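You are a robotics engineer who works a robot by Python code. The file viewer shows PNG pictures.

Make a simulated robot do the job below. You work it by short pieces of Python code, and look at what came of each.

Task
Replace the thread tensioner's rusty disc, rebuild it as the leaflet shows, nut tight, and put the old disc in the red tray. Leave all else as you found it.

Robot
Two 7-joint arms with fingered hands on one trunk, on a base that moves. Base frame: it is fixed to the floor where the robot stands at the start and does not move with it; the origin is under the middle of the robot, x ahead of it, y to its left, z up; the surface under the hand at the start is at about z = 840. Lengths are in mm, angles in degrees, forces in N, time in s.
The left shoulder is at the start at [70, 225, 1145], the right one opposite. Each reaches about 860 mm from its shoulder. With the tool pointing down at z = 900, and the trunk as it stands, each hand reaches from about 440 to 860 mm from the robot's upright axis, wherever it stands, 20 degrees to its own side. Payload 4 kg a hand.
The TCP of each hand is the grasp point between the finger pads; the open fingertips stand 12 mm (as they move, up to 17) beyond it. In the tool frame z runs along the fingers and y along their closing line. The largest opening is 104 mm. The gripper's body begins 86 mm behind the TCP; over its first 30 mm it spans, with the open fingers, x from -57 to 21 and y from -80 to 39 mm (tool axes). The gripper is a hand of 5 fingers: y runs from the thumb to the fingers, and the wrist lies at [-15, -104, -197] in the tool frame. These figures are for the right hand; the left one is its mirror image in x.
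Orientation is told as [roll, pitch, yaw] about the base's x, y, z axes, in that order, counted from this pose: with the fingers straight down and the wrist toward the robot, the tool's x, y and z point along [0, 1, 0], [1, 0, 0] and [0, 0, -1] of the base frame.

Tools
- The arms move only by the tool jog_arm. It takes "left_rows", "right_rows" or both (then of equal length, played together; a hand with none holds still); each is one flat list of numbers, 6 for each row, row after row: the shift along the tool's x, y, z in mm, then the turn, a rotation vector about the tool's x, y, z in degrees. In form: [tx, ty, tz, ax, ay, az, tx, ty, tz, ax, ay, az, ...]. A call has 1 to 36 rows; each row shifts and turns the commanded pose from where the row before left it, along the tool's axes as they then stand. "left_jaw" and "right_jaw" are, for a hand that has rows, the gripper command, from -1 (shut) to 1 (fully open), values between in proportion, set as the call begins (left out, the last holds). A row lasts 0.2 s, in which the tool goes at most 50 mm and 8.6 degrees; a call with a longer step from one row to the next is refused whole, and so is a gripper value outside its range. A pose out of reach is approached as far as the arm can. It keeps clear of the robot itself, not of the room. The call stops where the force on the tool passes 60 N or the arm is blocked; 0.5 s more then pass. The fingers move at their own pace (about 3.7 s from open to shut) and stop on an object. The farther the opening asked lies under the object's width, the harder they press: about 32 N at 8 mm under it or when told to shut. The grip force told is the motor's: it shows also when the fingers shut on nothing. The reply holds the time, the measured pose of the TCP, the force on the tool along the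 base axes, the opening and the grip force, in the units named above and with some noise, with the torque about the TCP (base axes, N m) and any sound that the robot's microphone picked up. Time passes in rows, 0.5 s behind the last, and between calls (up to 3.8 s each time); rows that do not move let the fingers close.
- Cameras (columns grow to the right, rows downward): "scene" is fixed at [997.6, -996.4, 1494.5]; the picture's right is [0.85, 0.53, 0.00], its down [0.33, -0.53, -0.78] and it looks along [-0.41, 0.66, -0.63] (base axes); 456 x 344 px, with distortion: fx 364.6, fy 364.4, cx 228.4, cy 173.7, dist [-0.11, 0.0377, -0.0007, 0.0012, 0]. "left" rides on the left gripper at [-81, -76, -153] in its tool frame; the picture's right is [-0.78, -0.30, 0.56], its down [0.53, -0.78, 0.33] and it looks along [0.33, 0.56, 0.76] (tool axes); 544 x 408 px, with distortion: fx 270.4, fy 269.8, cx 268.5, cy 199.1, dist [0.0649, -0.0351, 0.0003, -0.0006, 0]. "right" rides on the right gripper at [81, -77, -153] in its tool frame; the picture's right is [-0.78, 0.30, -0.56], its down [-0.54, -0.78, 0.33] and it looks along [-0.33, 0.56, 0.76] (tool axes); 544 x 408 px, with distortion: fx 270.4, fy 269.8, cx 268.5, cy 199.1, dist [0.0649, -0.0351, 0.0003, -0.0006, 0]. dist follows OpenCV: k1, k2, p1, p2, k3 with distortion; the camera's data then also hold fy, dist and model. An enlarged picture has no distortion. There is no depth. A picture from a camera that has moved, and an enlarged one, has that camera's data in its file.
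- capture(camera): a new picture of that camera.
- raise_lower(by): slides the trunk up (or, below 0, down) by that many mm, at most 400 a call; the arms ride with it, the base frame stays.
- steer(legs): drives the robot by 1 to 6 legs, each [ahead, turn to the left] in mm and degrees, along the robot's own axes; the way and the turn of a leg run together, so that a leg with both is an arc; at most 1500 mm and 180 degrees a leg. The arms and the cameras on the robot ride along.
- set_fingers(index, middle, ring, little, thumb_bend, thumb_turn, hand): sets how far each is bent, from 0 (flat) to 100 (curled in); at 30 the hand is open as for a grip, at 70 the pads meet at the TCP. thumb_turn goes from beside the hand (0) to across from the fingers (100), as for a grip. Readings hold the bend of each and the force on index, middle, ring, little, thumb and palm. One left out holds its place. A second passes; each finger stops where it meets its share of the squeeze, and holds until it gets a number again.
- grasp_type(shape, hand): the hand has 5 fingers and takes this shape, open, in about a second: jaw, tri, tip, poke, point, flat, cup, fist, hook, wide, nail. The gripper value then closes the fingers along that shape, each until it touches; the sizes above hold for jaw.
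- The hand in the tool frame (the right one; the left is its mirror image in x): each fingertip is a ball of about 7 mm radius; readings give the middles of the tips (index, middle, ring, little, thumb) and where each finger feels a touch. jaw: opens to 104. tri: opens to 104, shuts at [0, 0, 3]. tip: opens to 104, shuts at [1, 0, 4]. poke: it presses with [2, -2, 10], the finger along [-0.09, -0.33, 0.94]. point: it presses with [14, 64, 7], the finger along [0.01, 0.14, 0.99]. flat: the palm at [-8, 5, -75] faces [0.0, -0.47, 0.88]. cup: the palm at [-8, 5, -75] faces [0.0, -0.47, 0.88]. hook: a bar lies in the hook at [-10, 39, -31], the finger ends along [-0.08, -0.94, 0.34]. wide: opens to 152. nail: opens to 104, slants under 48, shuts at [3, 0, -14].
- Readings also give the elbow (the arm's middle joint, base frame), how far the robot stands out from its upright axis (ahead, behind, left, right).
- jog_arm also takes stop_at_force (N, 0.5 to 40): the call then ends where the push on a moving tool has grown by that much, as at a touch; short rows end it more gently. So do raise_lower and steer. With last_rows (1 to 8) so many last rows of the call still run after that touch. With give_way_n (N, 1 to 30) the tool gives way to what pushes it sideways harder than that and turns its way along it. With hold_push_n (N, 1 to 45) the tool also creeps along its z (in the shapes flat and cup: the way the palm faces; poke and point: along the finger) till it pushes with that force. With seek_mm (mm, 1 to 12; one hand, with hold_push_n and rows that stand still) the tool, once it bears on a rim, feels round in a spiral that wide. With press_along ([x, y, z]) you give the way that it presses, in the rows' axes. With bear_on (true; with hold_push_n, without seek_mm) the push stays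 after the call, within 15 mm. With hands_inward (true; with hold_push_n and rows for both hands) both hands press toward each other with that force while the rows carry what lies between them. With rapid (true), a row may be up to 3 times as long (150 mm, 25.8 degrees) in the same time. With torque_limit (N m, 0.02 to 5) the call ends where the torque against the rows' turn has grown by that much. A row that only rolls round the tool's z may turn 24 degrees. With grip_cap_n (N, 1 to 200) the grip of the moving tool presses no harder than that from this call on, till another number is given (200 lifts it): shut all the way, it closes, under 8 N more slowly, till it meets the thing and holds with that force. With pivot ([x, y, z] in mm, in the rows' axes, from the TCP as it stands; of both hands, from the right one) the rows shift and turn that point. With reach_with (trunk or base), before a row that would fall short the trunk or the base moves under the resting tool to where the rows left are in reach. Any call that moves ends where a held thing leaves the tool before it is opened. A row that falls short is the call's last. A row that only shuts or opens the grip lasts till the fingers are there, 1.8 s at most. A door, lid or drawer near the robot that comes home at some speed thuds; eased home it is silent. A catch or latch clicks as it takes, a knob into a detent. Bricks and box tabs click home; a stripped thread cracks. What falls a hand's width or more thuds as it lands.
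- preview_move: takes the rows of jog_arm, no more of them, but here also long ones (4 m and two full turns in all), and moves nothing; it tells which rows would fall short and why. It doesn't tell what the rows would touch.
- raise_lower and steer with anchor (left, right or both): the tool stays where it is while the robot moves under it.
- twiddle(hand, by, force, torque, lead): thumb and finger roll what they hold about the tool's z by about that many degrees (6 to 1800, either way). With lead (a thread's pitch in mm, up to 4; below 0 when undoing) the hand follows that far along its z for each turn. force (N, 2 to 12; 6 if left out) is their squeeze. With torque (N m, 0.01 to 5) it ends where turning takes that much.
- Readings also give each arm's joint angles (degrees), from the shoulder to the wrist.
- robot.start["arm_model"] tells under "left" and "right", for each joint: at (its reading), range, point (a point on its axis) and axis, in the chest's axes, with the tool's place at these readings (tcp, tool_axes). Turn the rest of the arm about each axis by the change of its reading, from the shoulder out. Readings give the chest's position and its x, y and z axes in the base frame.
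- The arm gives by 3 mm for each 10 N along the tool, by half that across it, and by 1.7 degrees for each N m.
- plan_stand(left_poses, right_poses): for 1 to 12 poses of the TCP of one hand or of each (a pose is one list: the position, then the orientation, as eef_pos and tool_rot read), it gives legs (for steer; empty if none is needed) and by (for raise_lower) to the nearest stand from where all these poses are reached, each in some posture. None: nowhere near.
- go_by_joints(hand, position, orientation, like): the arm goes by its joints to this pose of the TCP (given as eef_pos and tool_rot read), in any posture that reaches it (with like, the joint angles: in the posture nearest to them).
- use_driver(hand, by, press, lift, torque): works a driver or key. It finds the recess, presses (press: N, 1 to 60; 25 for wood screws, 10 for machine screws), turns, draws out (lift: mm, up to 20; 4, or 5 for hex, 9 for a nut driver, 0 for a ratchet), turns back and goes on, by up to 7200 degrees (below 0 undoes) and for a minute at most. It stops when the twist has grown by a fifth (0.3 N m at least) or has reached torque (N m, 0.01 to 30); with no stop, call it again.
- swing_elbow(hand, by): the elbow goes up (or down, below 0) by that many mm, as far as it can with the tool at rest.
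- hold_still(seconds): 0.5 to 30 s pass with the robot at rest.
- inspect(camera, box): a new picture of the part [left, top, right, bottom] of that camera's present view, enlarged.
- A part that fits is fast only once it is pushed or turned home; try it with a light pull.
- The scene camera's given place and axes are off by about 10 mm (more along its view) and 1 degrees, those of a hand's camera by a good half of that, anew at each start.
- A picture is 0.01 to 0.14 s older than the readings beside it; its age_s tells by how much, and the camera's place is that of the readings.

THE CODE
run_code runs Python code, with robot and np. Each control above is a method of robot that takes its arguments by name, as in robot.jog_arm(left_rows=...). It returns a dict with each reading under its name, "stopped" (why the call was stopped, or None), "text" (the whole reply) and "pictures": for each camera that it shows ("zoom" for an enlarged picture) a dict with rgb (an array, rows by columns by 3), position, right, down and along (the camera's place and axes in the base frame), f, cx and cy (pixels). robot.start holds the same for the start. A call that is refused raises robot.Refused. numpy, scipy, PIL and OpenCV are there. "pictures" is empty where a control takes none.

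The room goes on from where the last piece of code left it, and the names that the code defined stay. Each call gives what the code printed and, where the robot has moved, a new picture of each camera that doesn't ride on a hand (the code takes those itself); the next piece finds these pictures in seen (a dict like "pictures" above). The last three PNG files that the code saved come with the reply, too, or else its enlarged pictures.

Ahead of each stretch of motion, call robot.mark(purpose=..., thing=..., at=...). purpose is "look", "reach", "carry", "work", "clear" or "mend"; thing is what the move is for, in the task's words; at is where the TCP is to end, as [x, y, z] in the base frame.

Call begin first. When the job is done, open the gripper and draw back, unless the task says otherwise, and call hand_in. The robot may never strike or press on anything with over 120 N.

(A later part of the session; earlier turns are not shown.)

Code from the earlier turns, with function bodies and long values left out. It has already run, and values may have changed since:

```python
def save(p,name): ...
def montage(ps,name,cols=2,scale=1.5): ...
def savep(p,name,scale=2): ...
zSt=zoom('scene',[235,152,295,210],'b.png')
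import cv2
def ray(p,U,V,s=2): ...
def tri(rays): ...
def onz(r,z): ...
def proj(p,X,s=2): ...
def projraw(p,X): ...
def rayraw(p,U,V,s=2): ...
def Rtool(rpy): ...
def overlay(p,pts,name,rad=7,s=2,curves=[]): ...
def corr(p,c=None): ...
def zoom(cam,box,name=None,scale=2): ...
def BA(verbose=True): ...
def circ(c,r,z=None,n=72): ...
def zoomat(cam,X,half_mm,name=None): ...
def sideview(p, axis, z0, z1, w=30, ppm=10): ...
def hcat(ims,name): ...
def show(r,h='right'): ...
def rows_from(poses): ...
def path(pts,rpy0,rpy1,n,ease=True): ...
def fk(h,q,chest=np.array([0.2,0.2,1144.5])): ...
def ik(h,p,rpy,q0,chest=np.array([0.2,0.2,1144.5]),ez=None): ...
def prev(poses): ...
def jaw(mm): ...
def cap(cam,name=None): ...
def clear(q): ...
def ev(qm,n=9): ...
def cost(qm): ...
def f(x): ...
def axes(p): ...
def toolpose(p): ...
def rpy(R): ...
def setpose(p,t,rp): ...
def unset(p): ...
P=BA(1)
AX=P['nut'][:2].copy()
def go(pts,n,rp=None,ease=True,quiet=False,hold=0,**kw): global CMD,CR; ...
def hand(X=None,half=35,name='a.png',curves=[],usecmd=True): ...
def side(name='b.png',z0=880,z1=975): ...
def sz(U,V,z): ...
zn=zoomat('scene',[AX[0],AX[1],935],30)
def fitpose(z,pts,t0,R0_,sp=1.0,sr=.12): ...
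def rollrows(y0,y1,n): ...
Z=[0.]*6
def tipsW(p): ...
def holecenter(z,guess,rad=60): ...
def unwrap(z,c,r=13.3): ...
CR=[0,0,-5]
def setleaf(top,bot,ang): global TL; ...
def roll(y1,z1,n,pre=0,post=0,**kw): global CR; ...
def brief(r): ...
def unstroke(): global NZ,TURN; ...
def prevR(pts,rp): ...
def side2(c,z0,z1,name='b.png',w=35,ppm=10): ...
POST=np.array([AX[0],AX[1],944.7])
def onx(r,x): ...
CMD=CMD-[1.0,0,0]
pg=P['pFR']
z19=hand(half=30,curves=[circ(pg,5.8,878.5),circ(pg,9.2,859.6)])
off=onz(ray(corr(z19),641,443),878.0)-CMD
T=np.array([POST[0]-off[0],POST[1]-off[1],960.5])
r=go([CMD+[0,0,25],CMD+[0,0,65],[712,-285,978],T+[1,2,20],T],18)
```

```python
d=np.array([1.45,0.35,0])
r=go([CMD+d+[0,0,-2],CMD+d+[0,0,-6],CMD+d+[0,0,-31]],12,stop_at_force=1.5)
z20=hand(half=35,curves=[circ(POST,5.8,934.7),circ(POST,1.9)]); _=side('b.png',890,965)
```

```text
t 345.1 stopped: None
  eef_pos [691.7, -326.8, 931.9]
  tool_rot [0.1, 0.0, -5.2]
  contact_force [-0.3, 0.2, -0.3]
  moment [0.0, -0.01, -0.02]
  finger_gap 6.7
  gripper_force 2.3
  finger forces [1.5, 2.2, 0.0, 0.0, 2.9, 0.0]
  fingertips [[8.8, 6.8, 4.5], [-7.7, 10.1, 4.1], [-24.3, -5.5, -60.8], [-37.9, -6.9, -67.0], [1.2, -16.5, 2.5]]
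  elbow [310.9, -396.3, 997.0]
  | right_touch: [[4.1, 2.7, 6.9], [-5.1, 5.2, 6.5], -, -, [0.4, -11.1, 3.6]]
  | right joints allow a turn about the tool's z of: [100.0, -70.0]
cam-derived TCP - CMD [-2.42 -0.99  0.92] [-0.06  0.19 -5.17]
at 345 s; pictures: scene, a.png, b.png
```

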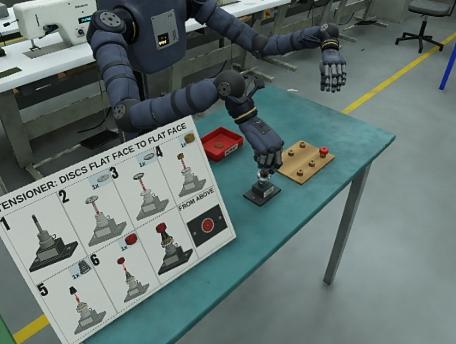

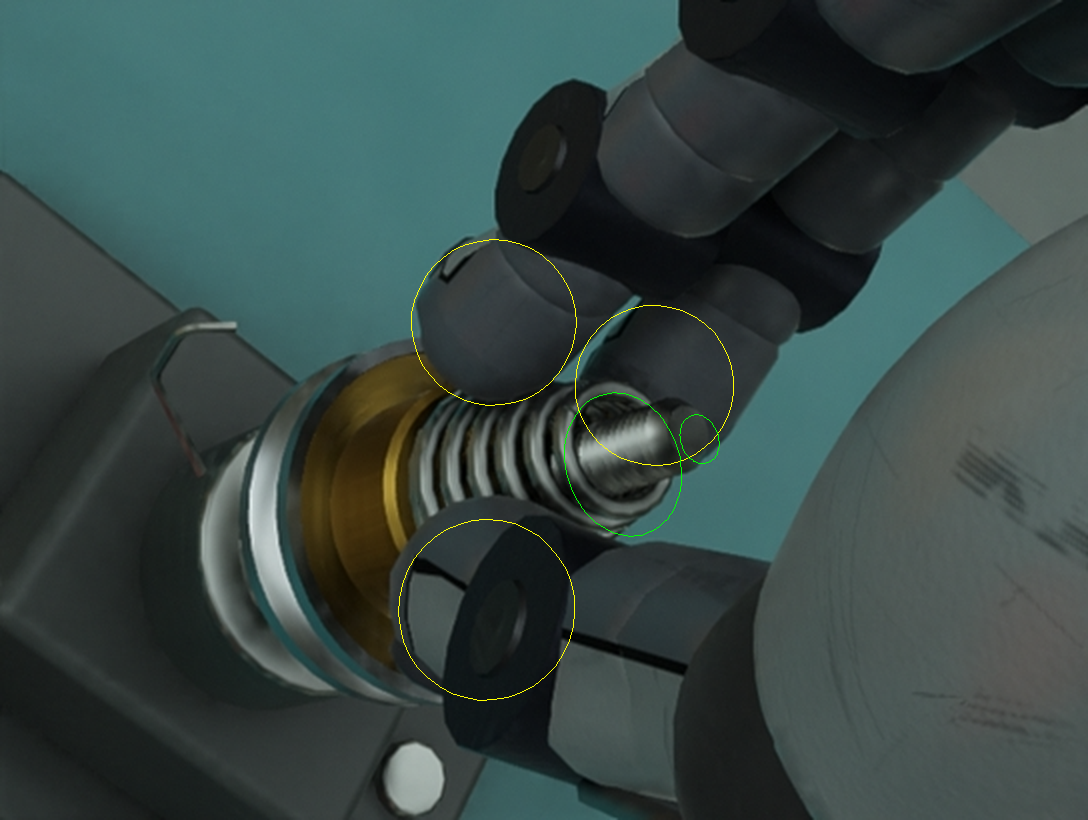

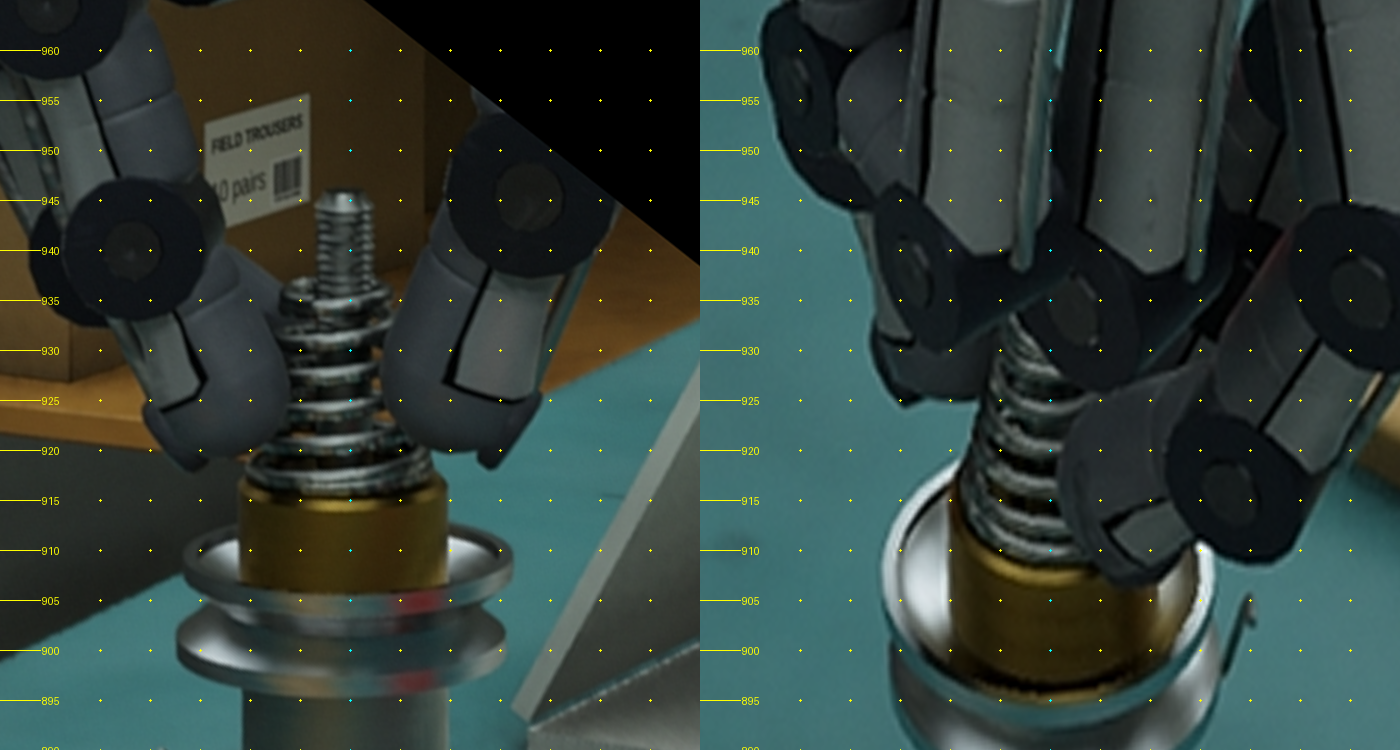

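```python
robot.mark(purpose='clear',thing='spring',at=[691,-327,970])
r=robot.jog_arm(right_rows=Z,right_jaw=jaw(40)); brief(r)
pg=P['pFL']
robot.mark(purpose='reach',thing='nut',at=[771,-91,873])
r=go([CMD+[0,0,35],CMD+[0,0,50],[750,-150,960],[pg[0]+.5,pg[1],925],[pg[0]+.5,pg[1],873]],18,rp=[0,0,0],quiet=True); brief(r)
z21=hand(half=30,curves=[circ(pg,3.4,876.5)]); _=side('b.png',885,955); _=side2(pg,840,900,'c.png')
h=holecenter(z21,proj(corr(z21),[pg[0],pg[1],876.5]),80); print(h,onz(ray(corr(z21),*h),876.5)-CMD)
```

```text
346.8 None [691.9, -326.9, 931.5] [0.1, 0.0, -5.2] F [0.1, 1.2, -0.8] [0.04, -0.07, 0.02] M [0.01, 0.01, 0.03] gap 38.7 [0.0, 0.0, 0.0, 0.0, 0.0, 0.0] []
350.8 None [771.0, -89.5, 875.2] [0.1, 0.0, 0.1] F [-0.1, -0.6, 0.4] None M [-0.02, 0.01, 0.01] gap 38.7 [0.0, 0.1, 0.1, 0.0, 0.1, 0.0] []
cam-derived TCP - CMD [-2.11  0.81  0.17] [-0.01  0.03  0.09]
[584.47 414.52] [-0.45  0.06  3.5 ]
at 351 s; pictures: scene, a.png, b.png, c.png
```

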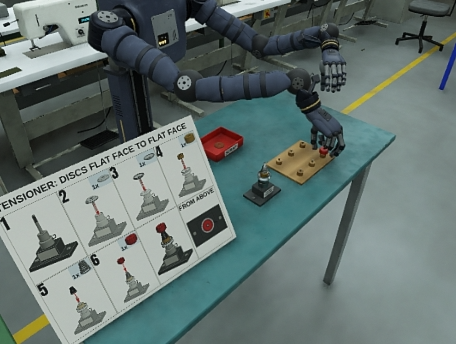

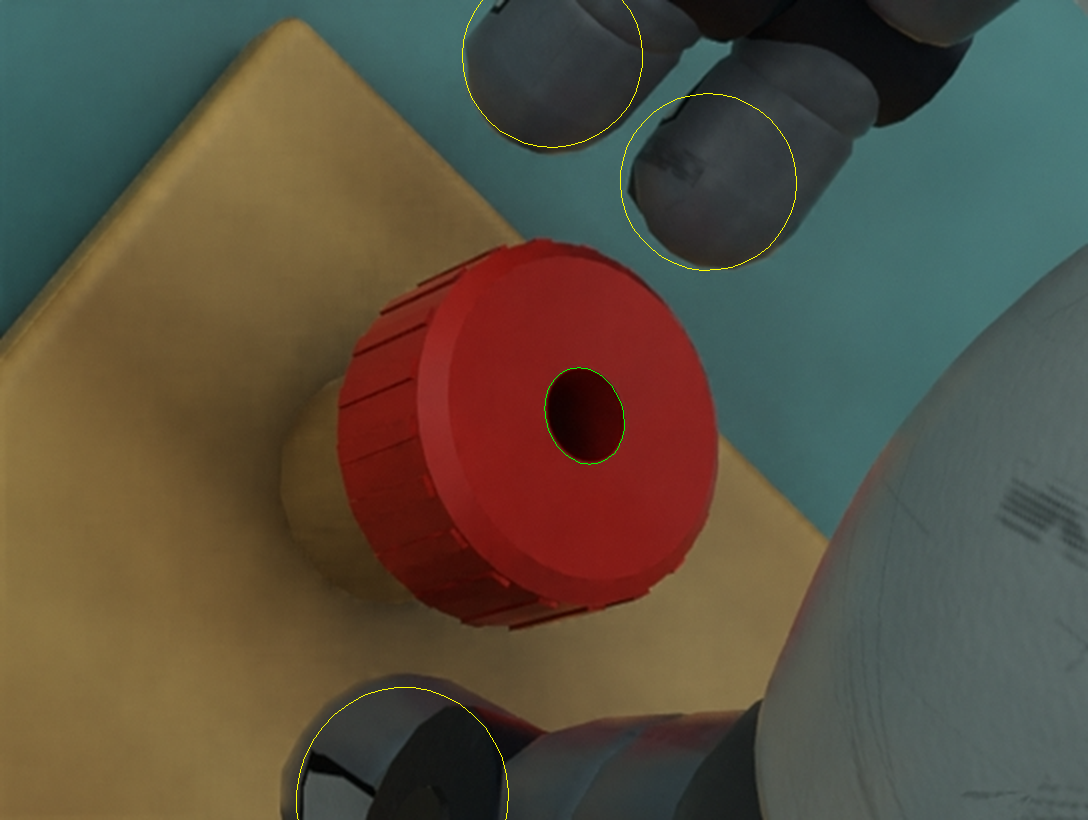

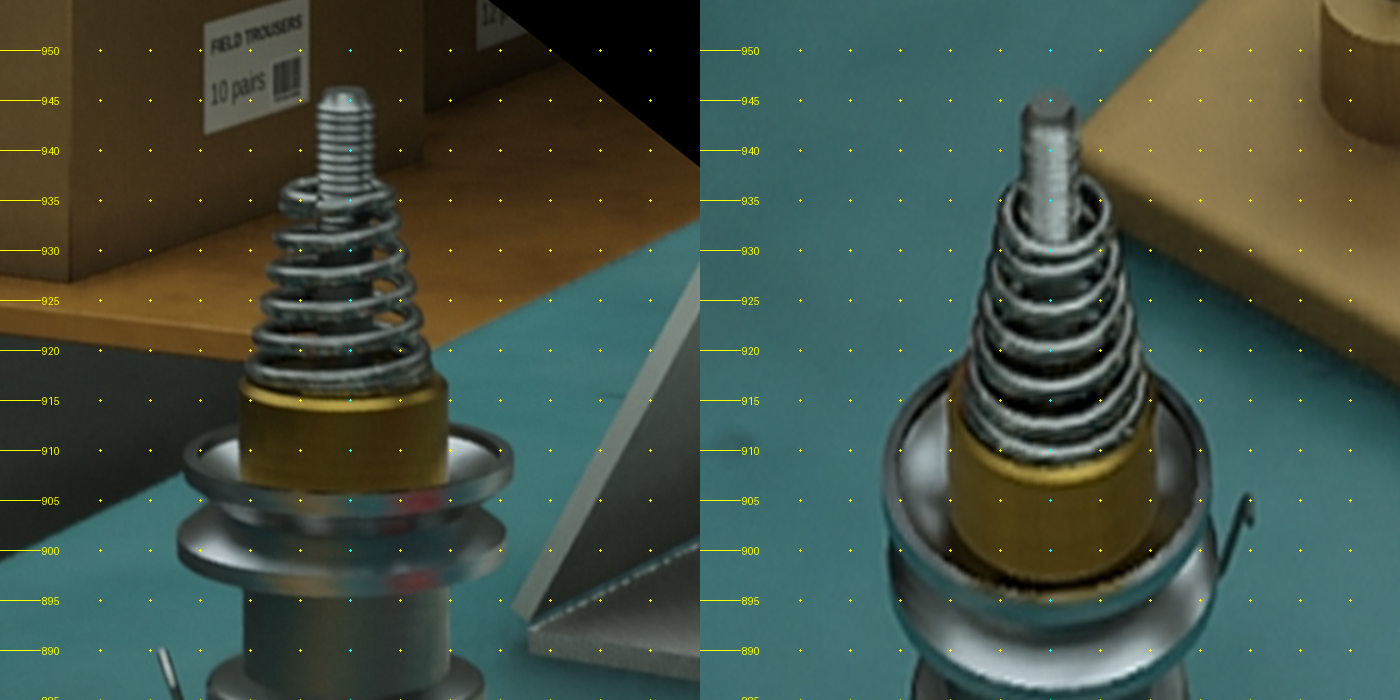

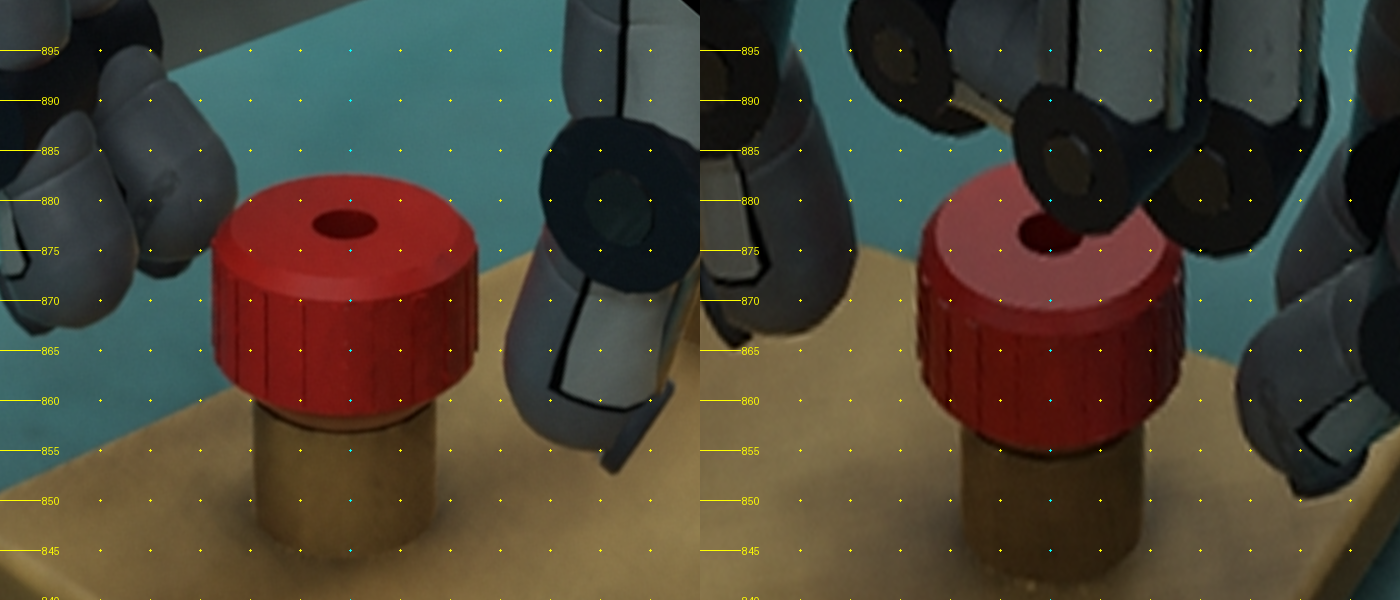

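```python
r=robot.jog_arm(right_rows=Z*3,right_jaw=-1,grip_cap_n=6); show(r)
assert min(np.array(r['right_finger forces'])[[0,1,4]])>0.8
z21=hand(half=30,name='c.png',curves=[circ(pg,3.4,876.5)])
h=holecenter(z21,proj(corr(z21),[pg[0],pg[1],876.5]),80); off=onz(ray(corr(z21),*h),876.5)-CMD; print(off)
robot.mark(purpose='carry',thing='nut',at=[689,-329,953])
T=np.array([POST[0]-off[0]+.5,POST[1]-off[1],961.])
r=go([CMD+[0,0,25],CMD+[0,0,65],[712,-265,980],T+[1,3,20],T],19,rp=[0,0,12])
z22=hand(X=POST+[0,0,8],half=35,curves=[circ(POST,3.4,964.5),circ(POST,16.6,908.3),circ(P['scrR'],3.4)]); _=side('b.png',905,980)
```

```text
t 352.9 stopped: None
  eef_pos [771.0, -89.9, 875.5]
  tool_rot [0.1, 0.0, 0.1]
  contact_force [0.8, 0.5, 0.9]
  moment [-0.03, -0.01, 0.03]
  finger_gap 16.3
  gripper_force 5.0
  finger forces [3.9, 1.7, 0.1, 0.0, 5.9, 0.0]
  fingertips [[10.0, 14.8, 5.3], [-9.8, 15.9, 3.7], [-25.0, -5.4, -63.6], [-37.4, -6.9, -67.9], [-1.1, -19.3, 3.7]]
  elbow [380.7, -221.6, 1030.5]
  | right_mean force: [-0.09, -0.06, 0.34]
  | right_touch: [[7.0, 10.1, 5.3], [-6.0, 10.9, 4.1], -, -, [-0.3, -13.0, 3.1]]
  | right joints allow a turn about the tool's z of: [30.0, -40.0]
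cam-derived TCP - CMD [-2.02  0.41  0.48] [0.   0.01 0.06]
[-0.58  0.37  3.5 ]
t 357.2 stopped: None
  eef_pos [689.1, -330.4, 961.7]
  tool_rot [0.1, 0.0, 12.0]
  contact_force [-0.1, 0.1, 0.4]
  moment [-0.01, 0.04, 0.0]
  finger_gap 15.5
  gripper_force 6.1
  finger forces [5.6, 2.2, 0.0, 0.0, 7.6, 0.0]
  fingertips [[9.1, 14.5, 5.2], [-8.6, 14.1, 4.8], [-25.0, -4.4, -64.4], [-36.9, -6.7, -71.5], [0.2, -19.3, 2.4]]
  elbow [313.3, -404.1, 1016.6]
  | right_touch: [[7.1, 10.0, 5.0], [-6.0, 10.3, 3.9], -, -, [-0.1, -13.9, 3.5]]
  | right joints allow a turn about the tool's z of: [120.0, -60.0]
cam-derived TCP - CMD [-1.87  0.04  1.81] [ 0.02 -0.04 11.94]
at 357 s; pictures: scene, c.png, a.png, b.png
```

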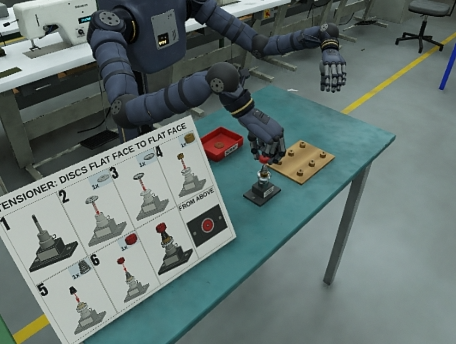

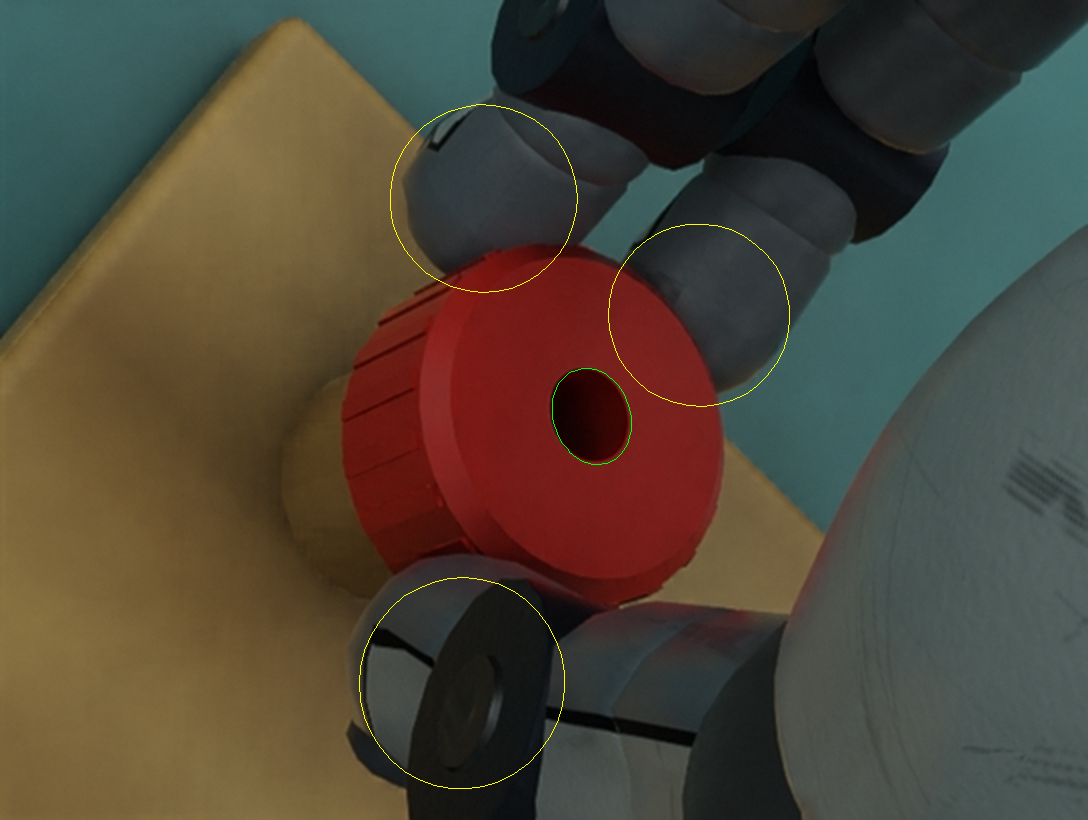

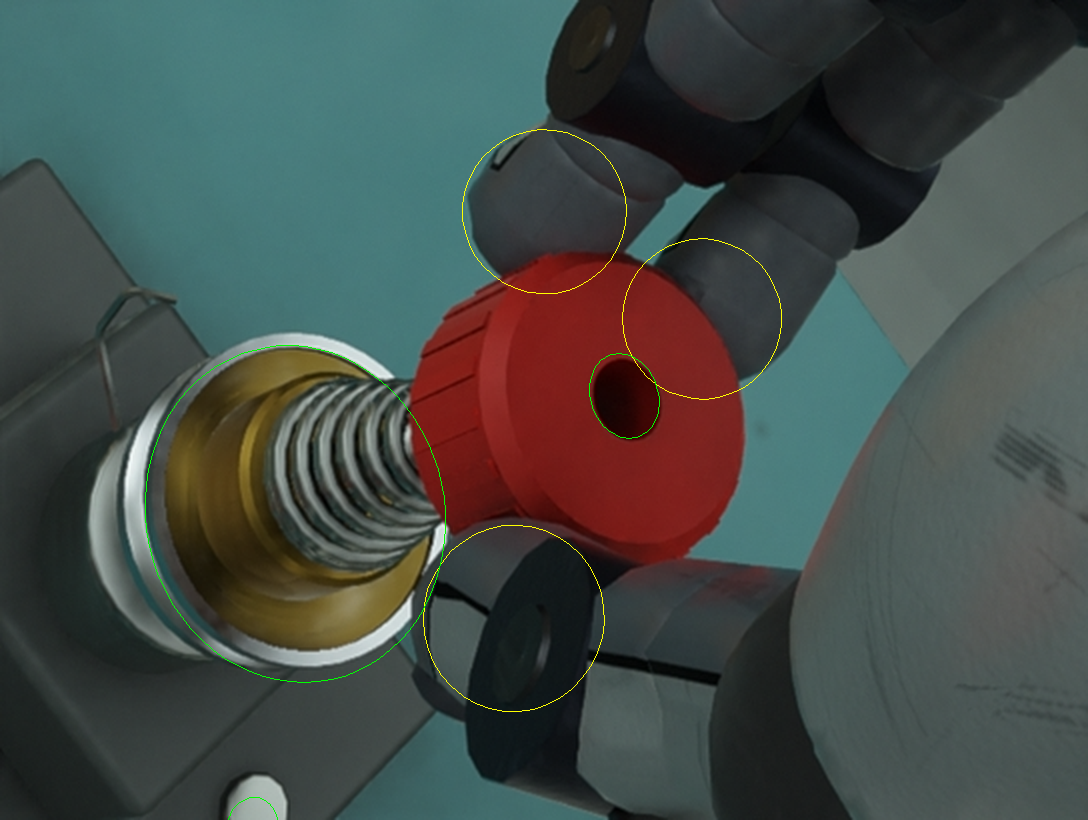

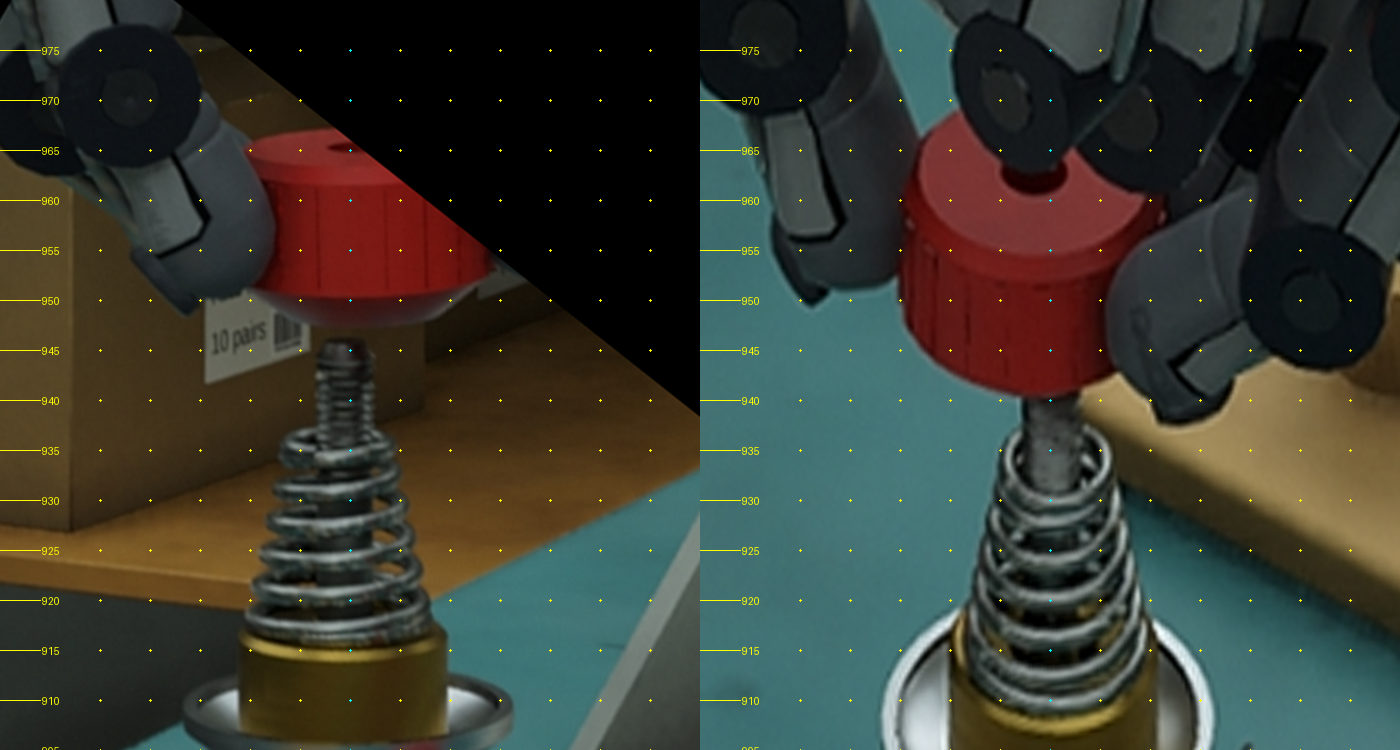

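```python
d=np.array([1.25,1.2,0])
r=go([CMD+d+[0,0,-0.5],CMD+d+[0,0,-2],CMD+d+[0,0,-9.3]],7,stop_at_force=2.5,hold=2)
z22=hand(half=35,curves=[circ(POST,3.4,955.7),circ(POST,16.6,908.3),circ(P['scrR'],3.4)]); _=side('b.png',905,980)
```

```text
t 359.3 stopped: None
  eef_pos [690.1, -329.4, 954.3]
  tool_rot [0.1, -0.1, 12.0]
  contact_force [-0.8, 0.0, 1.6]
  moment [-0.02, 0.0, 0.0]
  finger_gap 15.4
  gripper_force 6.1
  finger forces [5.3, 2.0, 0.1, 0.0, 7.2, 0.0]
  fingertips [[9.1, 14.5, 5.2], [-8.6, 14.1, 4.8], [-25.0, -4.4, -64.4], [-36.9, -6.7, -71.5], [0.2, -19.3, 2.4]]
  elbow [312.8, -403.1, 1012.8]
  | right_mean force: [-0.38, 0.53, 1.14]
  | right_touch: [[7.8, 9.6, 5.9], [-5.5, 9.8, 3.8], -, -, [0.1, -14.4, 3.2]]
  | right joints allow a turn about the tool's z of: [120.0, -60.0]
cam-derived TCP - CMD [-2.7  -0.53  2.67] [ 0.01 -0.07 11.96]
at 359 s; pictures: scene, a.png, b.png
```

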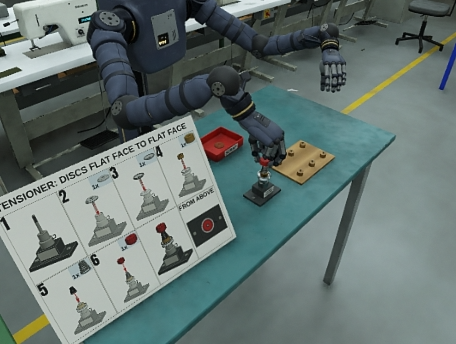

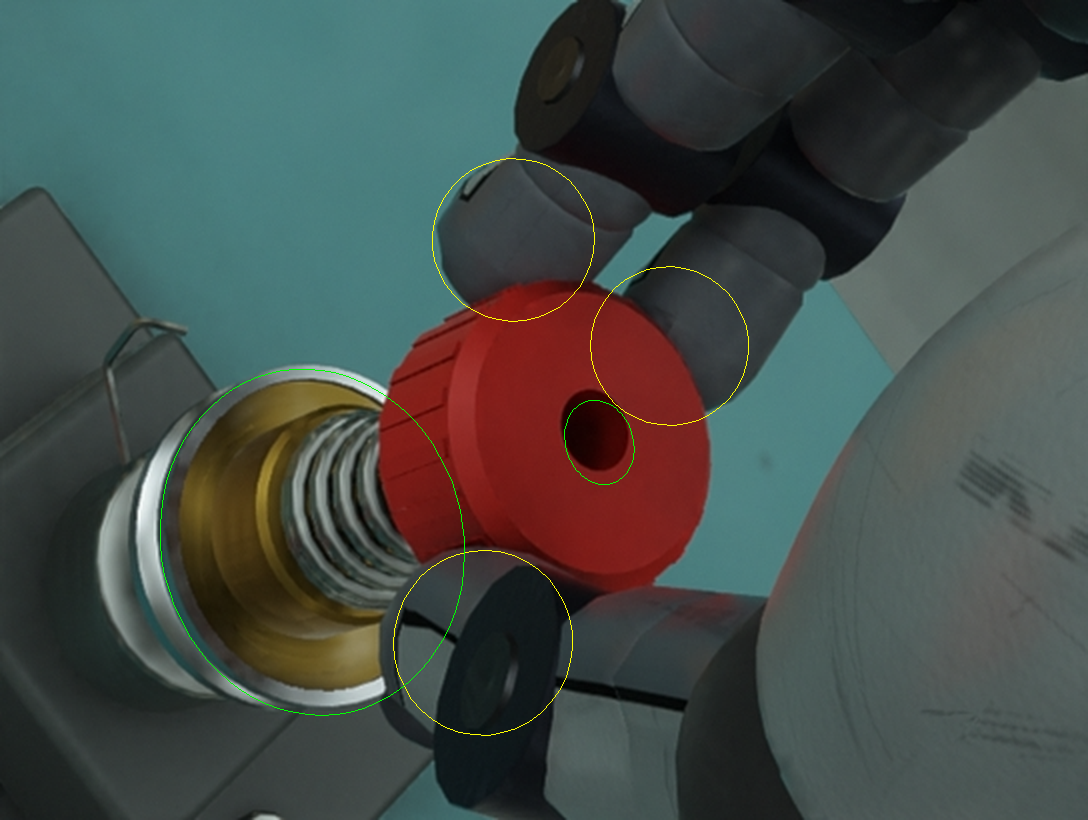

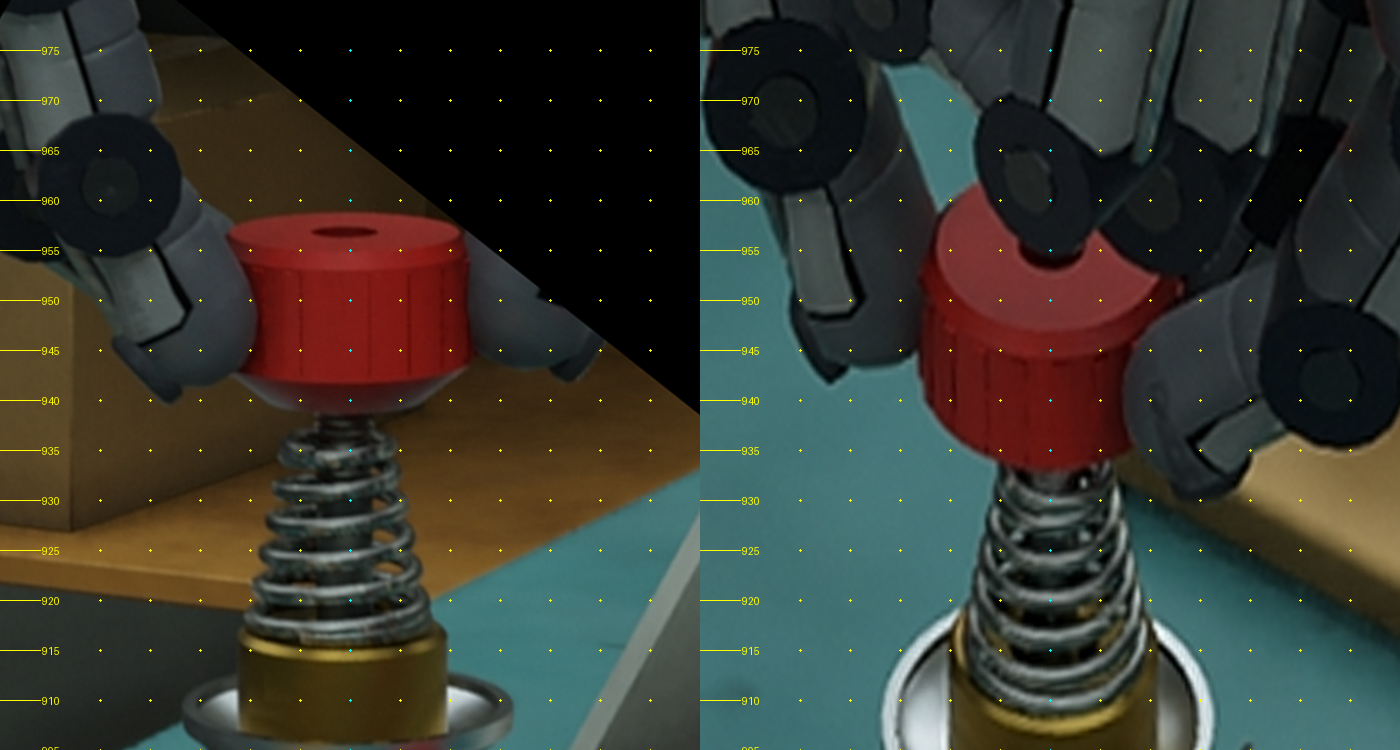

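```python
Rt=Rtool(CR); o=Rt.T@(onz(ray(corr(z22),596,430),CMD[2]+3.2)-CMD); o[2]=0; print(o)
c=CMD+Rt@o
ys=12+(-80-12)*(lambda t:.5*(1-np.cos(np.pi*t))/2+.5*t)(np.linspace(0,1,15))
ps=[(c-Rtool([0,0,y])@o+[0,0,-0.9*min(1,i/7)],Rtool([0,0,y])) for i,y in enumerate(ys)]
robot.mark(purpose='work',thing='nut',at=[688.4,-329,948])
r=robot.jog_arm(right_rows=rows_from(ps)+Z*2,torque_limit=0.15); show(r); CMD=ps[-1][0].copy(); CR=[0,0,-80]; print(c,CMD)
z23=hand(half=35,curves=[circ(POST,3.4,955.4),circ(POST,16.6,908.3),circ(P['scrL'],3.4)]); _=side('b.png',905,980)
```

```text
[-0.08 -1.28  0.  ]
t 362.6 stopped: None
  eef_pos [688.0, -329.7, 953.5]
  tool_rot [-0.1, -0.3, -80.2]
  contact_force [0.9, 0.2, 2.6]
  moment [-0.04, -0.04, 0.0]
  finger_gap 15.1
  gripper_force 5.6
  finger forces [6.1, 1.7, 0.0, 0.0, 7.2, 0.0]
  fingertips [[10.4, 13.0, 4.9], [-8.6, 14.1, 4.8], [-25.0, -4.4, -64.4], [-36.9, -6.7, -71.5], [0.2, -19.3, 2.4]]
  elbow [375.3, -300.8, 1039.9]
  | right_mean force: [0.63, 0.05, 2.51]
  | right_touch: [[7.8, 8.8, 5.3], [-6.9, 9.7, 3.1], -, -, [-1.8, -13.6, 3.2]]
  | right joints allow a turn about the tool's z of: [20.0, -150.0]
[ 689.46 -328.53  951.7 ] [ 689.75 -329.78  950.8 ]
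cam-derived TCP - CMD [-2.22  1.09  2.38] [ -0.22  -0.28 -80.02]
at 363 s; pictures: scene, a.png, b.png
```

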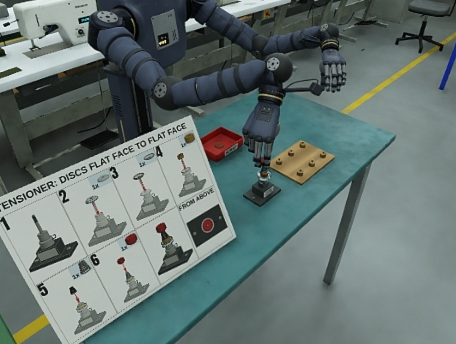

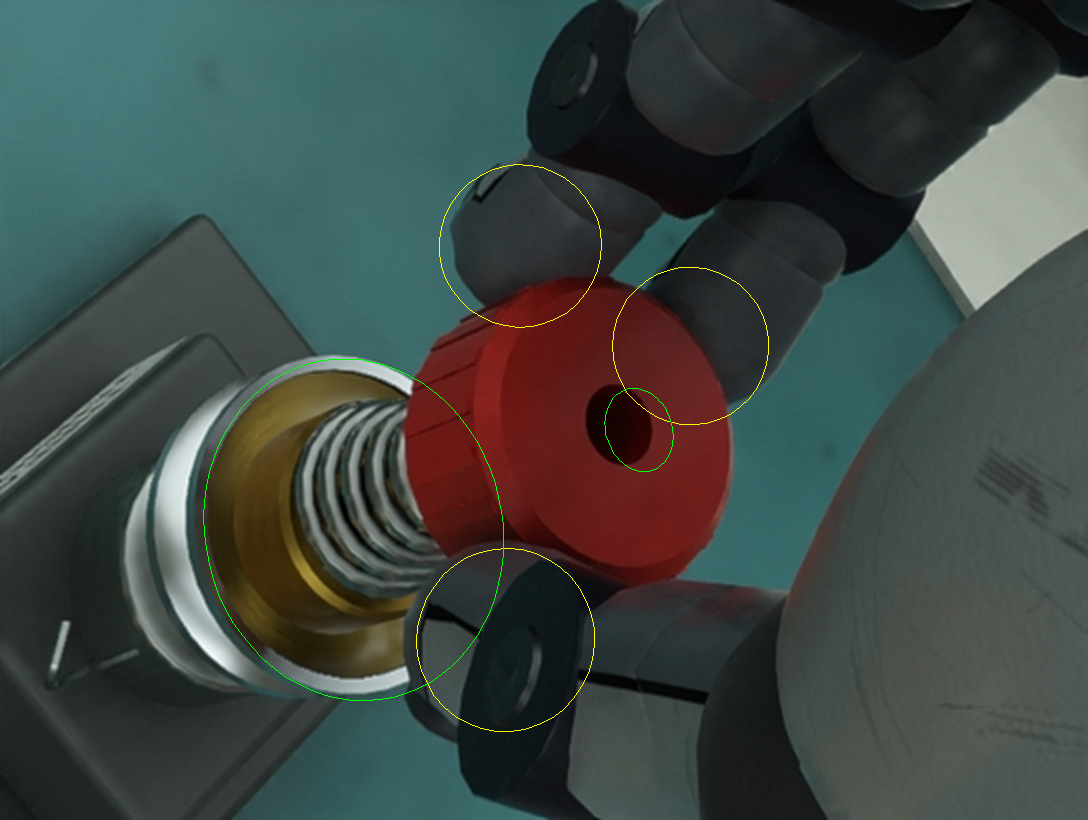

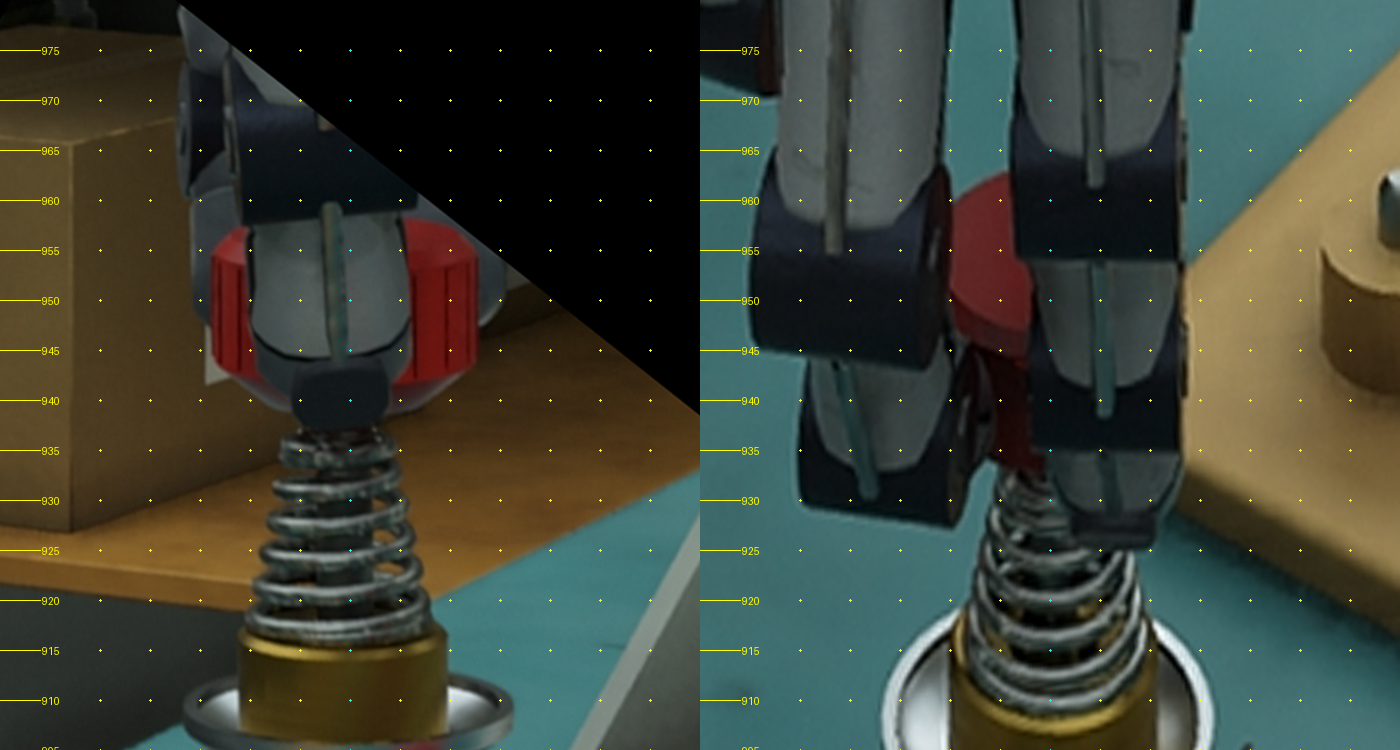

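```python
def nutz(z=None):
    z=zoom('scene',[235,152,295,210]) if z is None else z
    pc=corr(z); v=np.array([AX[0],AX[1],0])-pc['position']*[1,1,0]; v/=np.linalg.norm(v); a=np.cross(v,[0,0,1.])
    zs=np.arange(938,924,-.02); G=np.array([AX[0],AX[1],0])+np.arange(-3,3,.2)[None,:,None]*a+zs[:,None,None]*np.array([0,0,1.])
    uv=proj(pc,G,1).astype(np.float32); im=cv2.remap(z['rgb'].astype(np.float32),uv[...,0],uv[...,1],cv2.INTER_LINEAR)
    red=(im[...,0]-im[...,1]).mean(1); return zs[np.argmax(red<0.5*np.median(red[:120]))]
NZ0=nutz(zSt); print(NZ0,nutz(zn))
TURN=92.
tgt=c+[-0.4,-0.2,0.1]
r=robot.jog_arm(right_rows=Z*2+rows_from(path([CMD,tgt],CR,CR,1))+rollrows(-80,15,8),right_jaw=jaw(36)); brief(r); CMD=tgt.copy(); CR=[0,0,15]
print('above tight',nutz()-NZ0)
def onstroke(cap=7,back=True):
    global TURN
    z=CMD[2]
    r=robot.jog_arm(right_rows=Z*2,right_jaw=-1,grip_cap_n=cap)
    r=roll(-80,z-0.27,8,pre=1,torque_limit=0.1)
    if r['stopped'] or abs(r['right_moment'][2])>0.08: return r,None
    TURN+=95
    r=roll(15,CMD[2],8,pre=3,right_jaw=jaw(36)); h=nutz()-NZ0; print(TURN,'above tight',h); return r,h
for i in range(2):
    r,h=onstroke()
    if h is None: break
z23=hand(half=35,curves=[circ(POST,3.4,955),circ(POST,16.6,908.3),circ(P['scrL'],3.4)]); _=side('b.png',905,980)
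```

```text
929.1000000000081 928.7200000000084
366.1 None [687.8, -329.4, 953.9] [-0.1, -0.2, 14.8] F [0.8, 0.2, 0.2] None M [0.0, 0.03, -0.01] gap 35.1 [0.0, 0.1, 0.0, 0.0, 0.1, 0.0] []
above tight 3.6399999999966894
370.1 None [688.5, -329.1, 953.0] [0.2, 0.1, -80.3] F [0.1, 0.7, -0.3] None M [0.0, 0.01, 0.04] gap 19.7 [3.2, 2.9, 0.0, 0.0, 6.8, 0.0] []
373.7 None [688.6, -329.9, 952.9] [0.1, -0.2, 15.0] F [0.6, 0.1, -0.3] None M [-0.01, 0.0, -0.03] gap 35.8 [0.0, 0.0, 0.0, 0.0, 0.0, 0.1] []
187.0 above tight 3.3999999999969077
377.8 None [688.5, -329.6, 953.1] [0.1, 0.2, -80.1] F [-0.1, -0.2, 0.4] None M [-0.01, 0.02, 0.04] gap 18.5 [3.9, 3.4, 0.0, 0.1, 6.9, 0.0] []
381.2 None [688.9, -329.3, 953.2] [-0.1, -0.2, 15.1] F [-0.2, -0.1, 0.4] None M [-0.01, 0.01, -0.01] gap 34.7 [0.1, 0.0, 0.0, 0.0, 0.0, 0.1] []
282.0 above tight 3.159999999997126
cam-derived TCP - CMD [-1.12 -0.99 -0.1 ] [-0.27 -0.06 15.14]
at 381 s; pictures: scene, a.png, b.png
```

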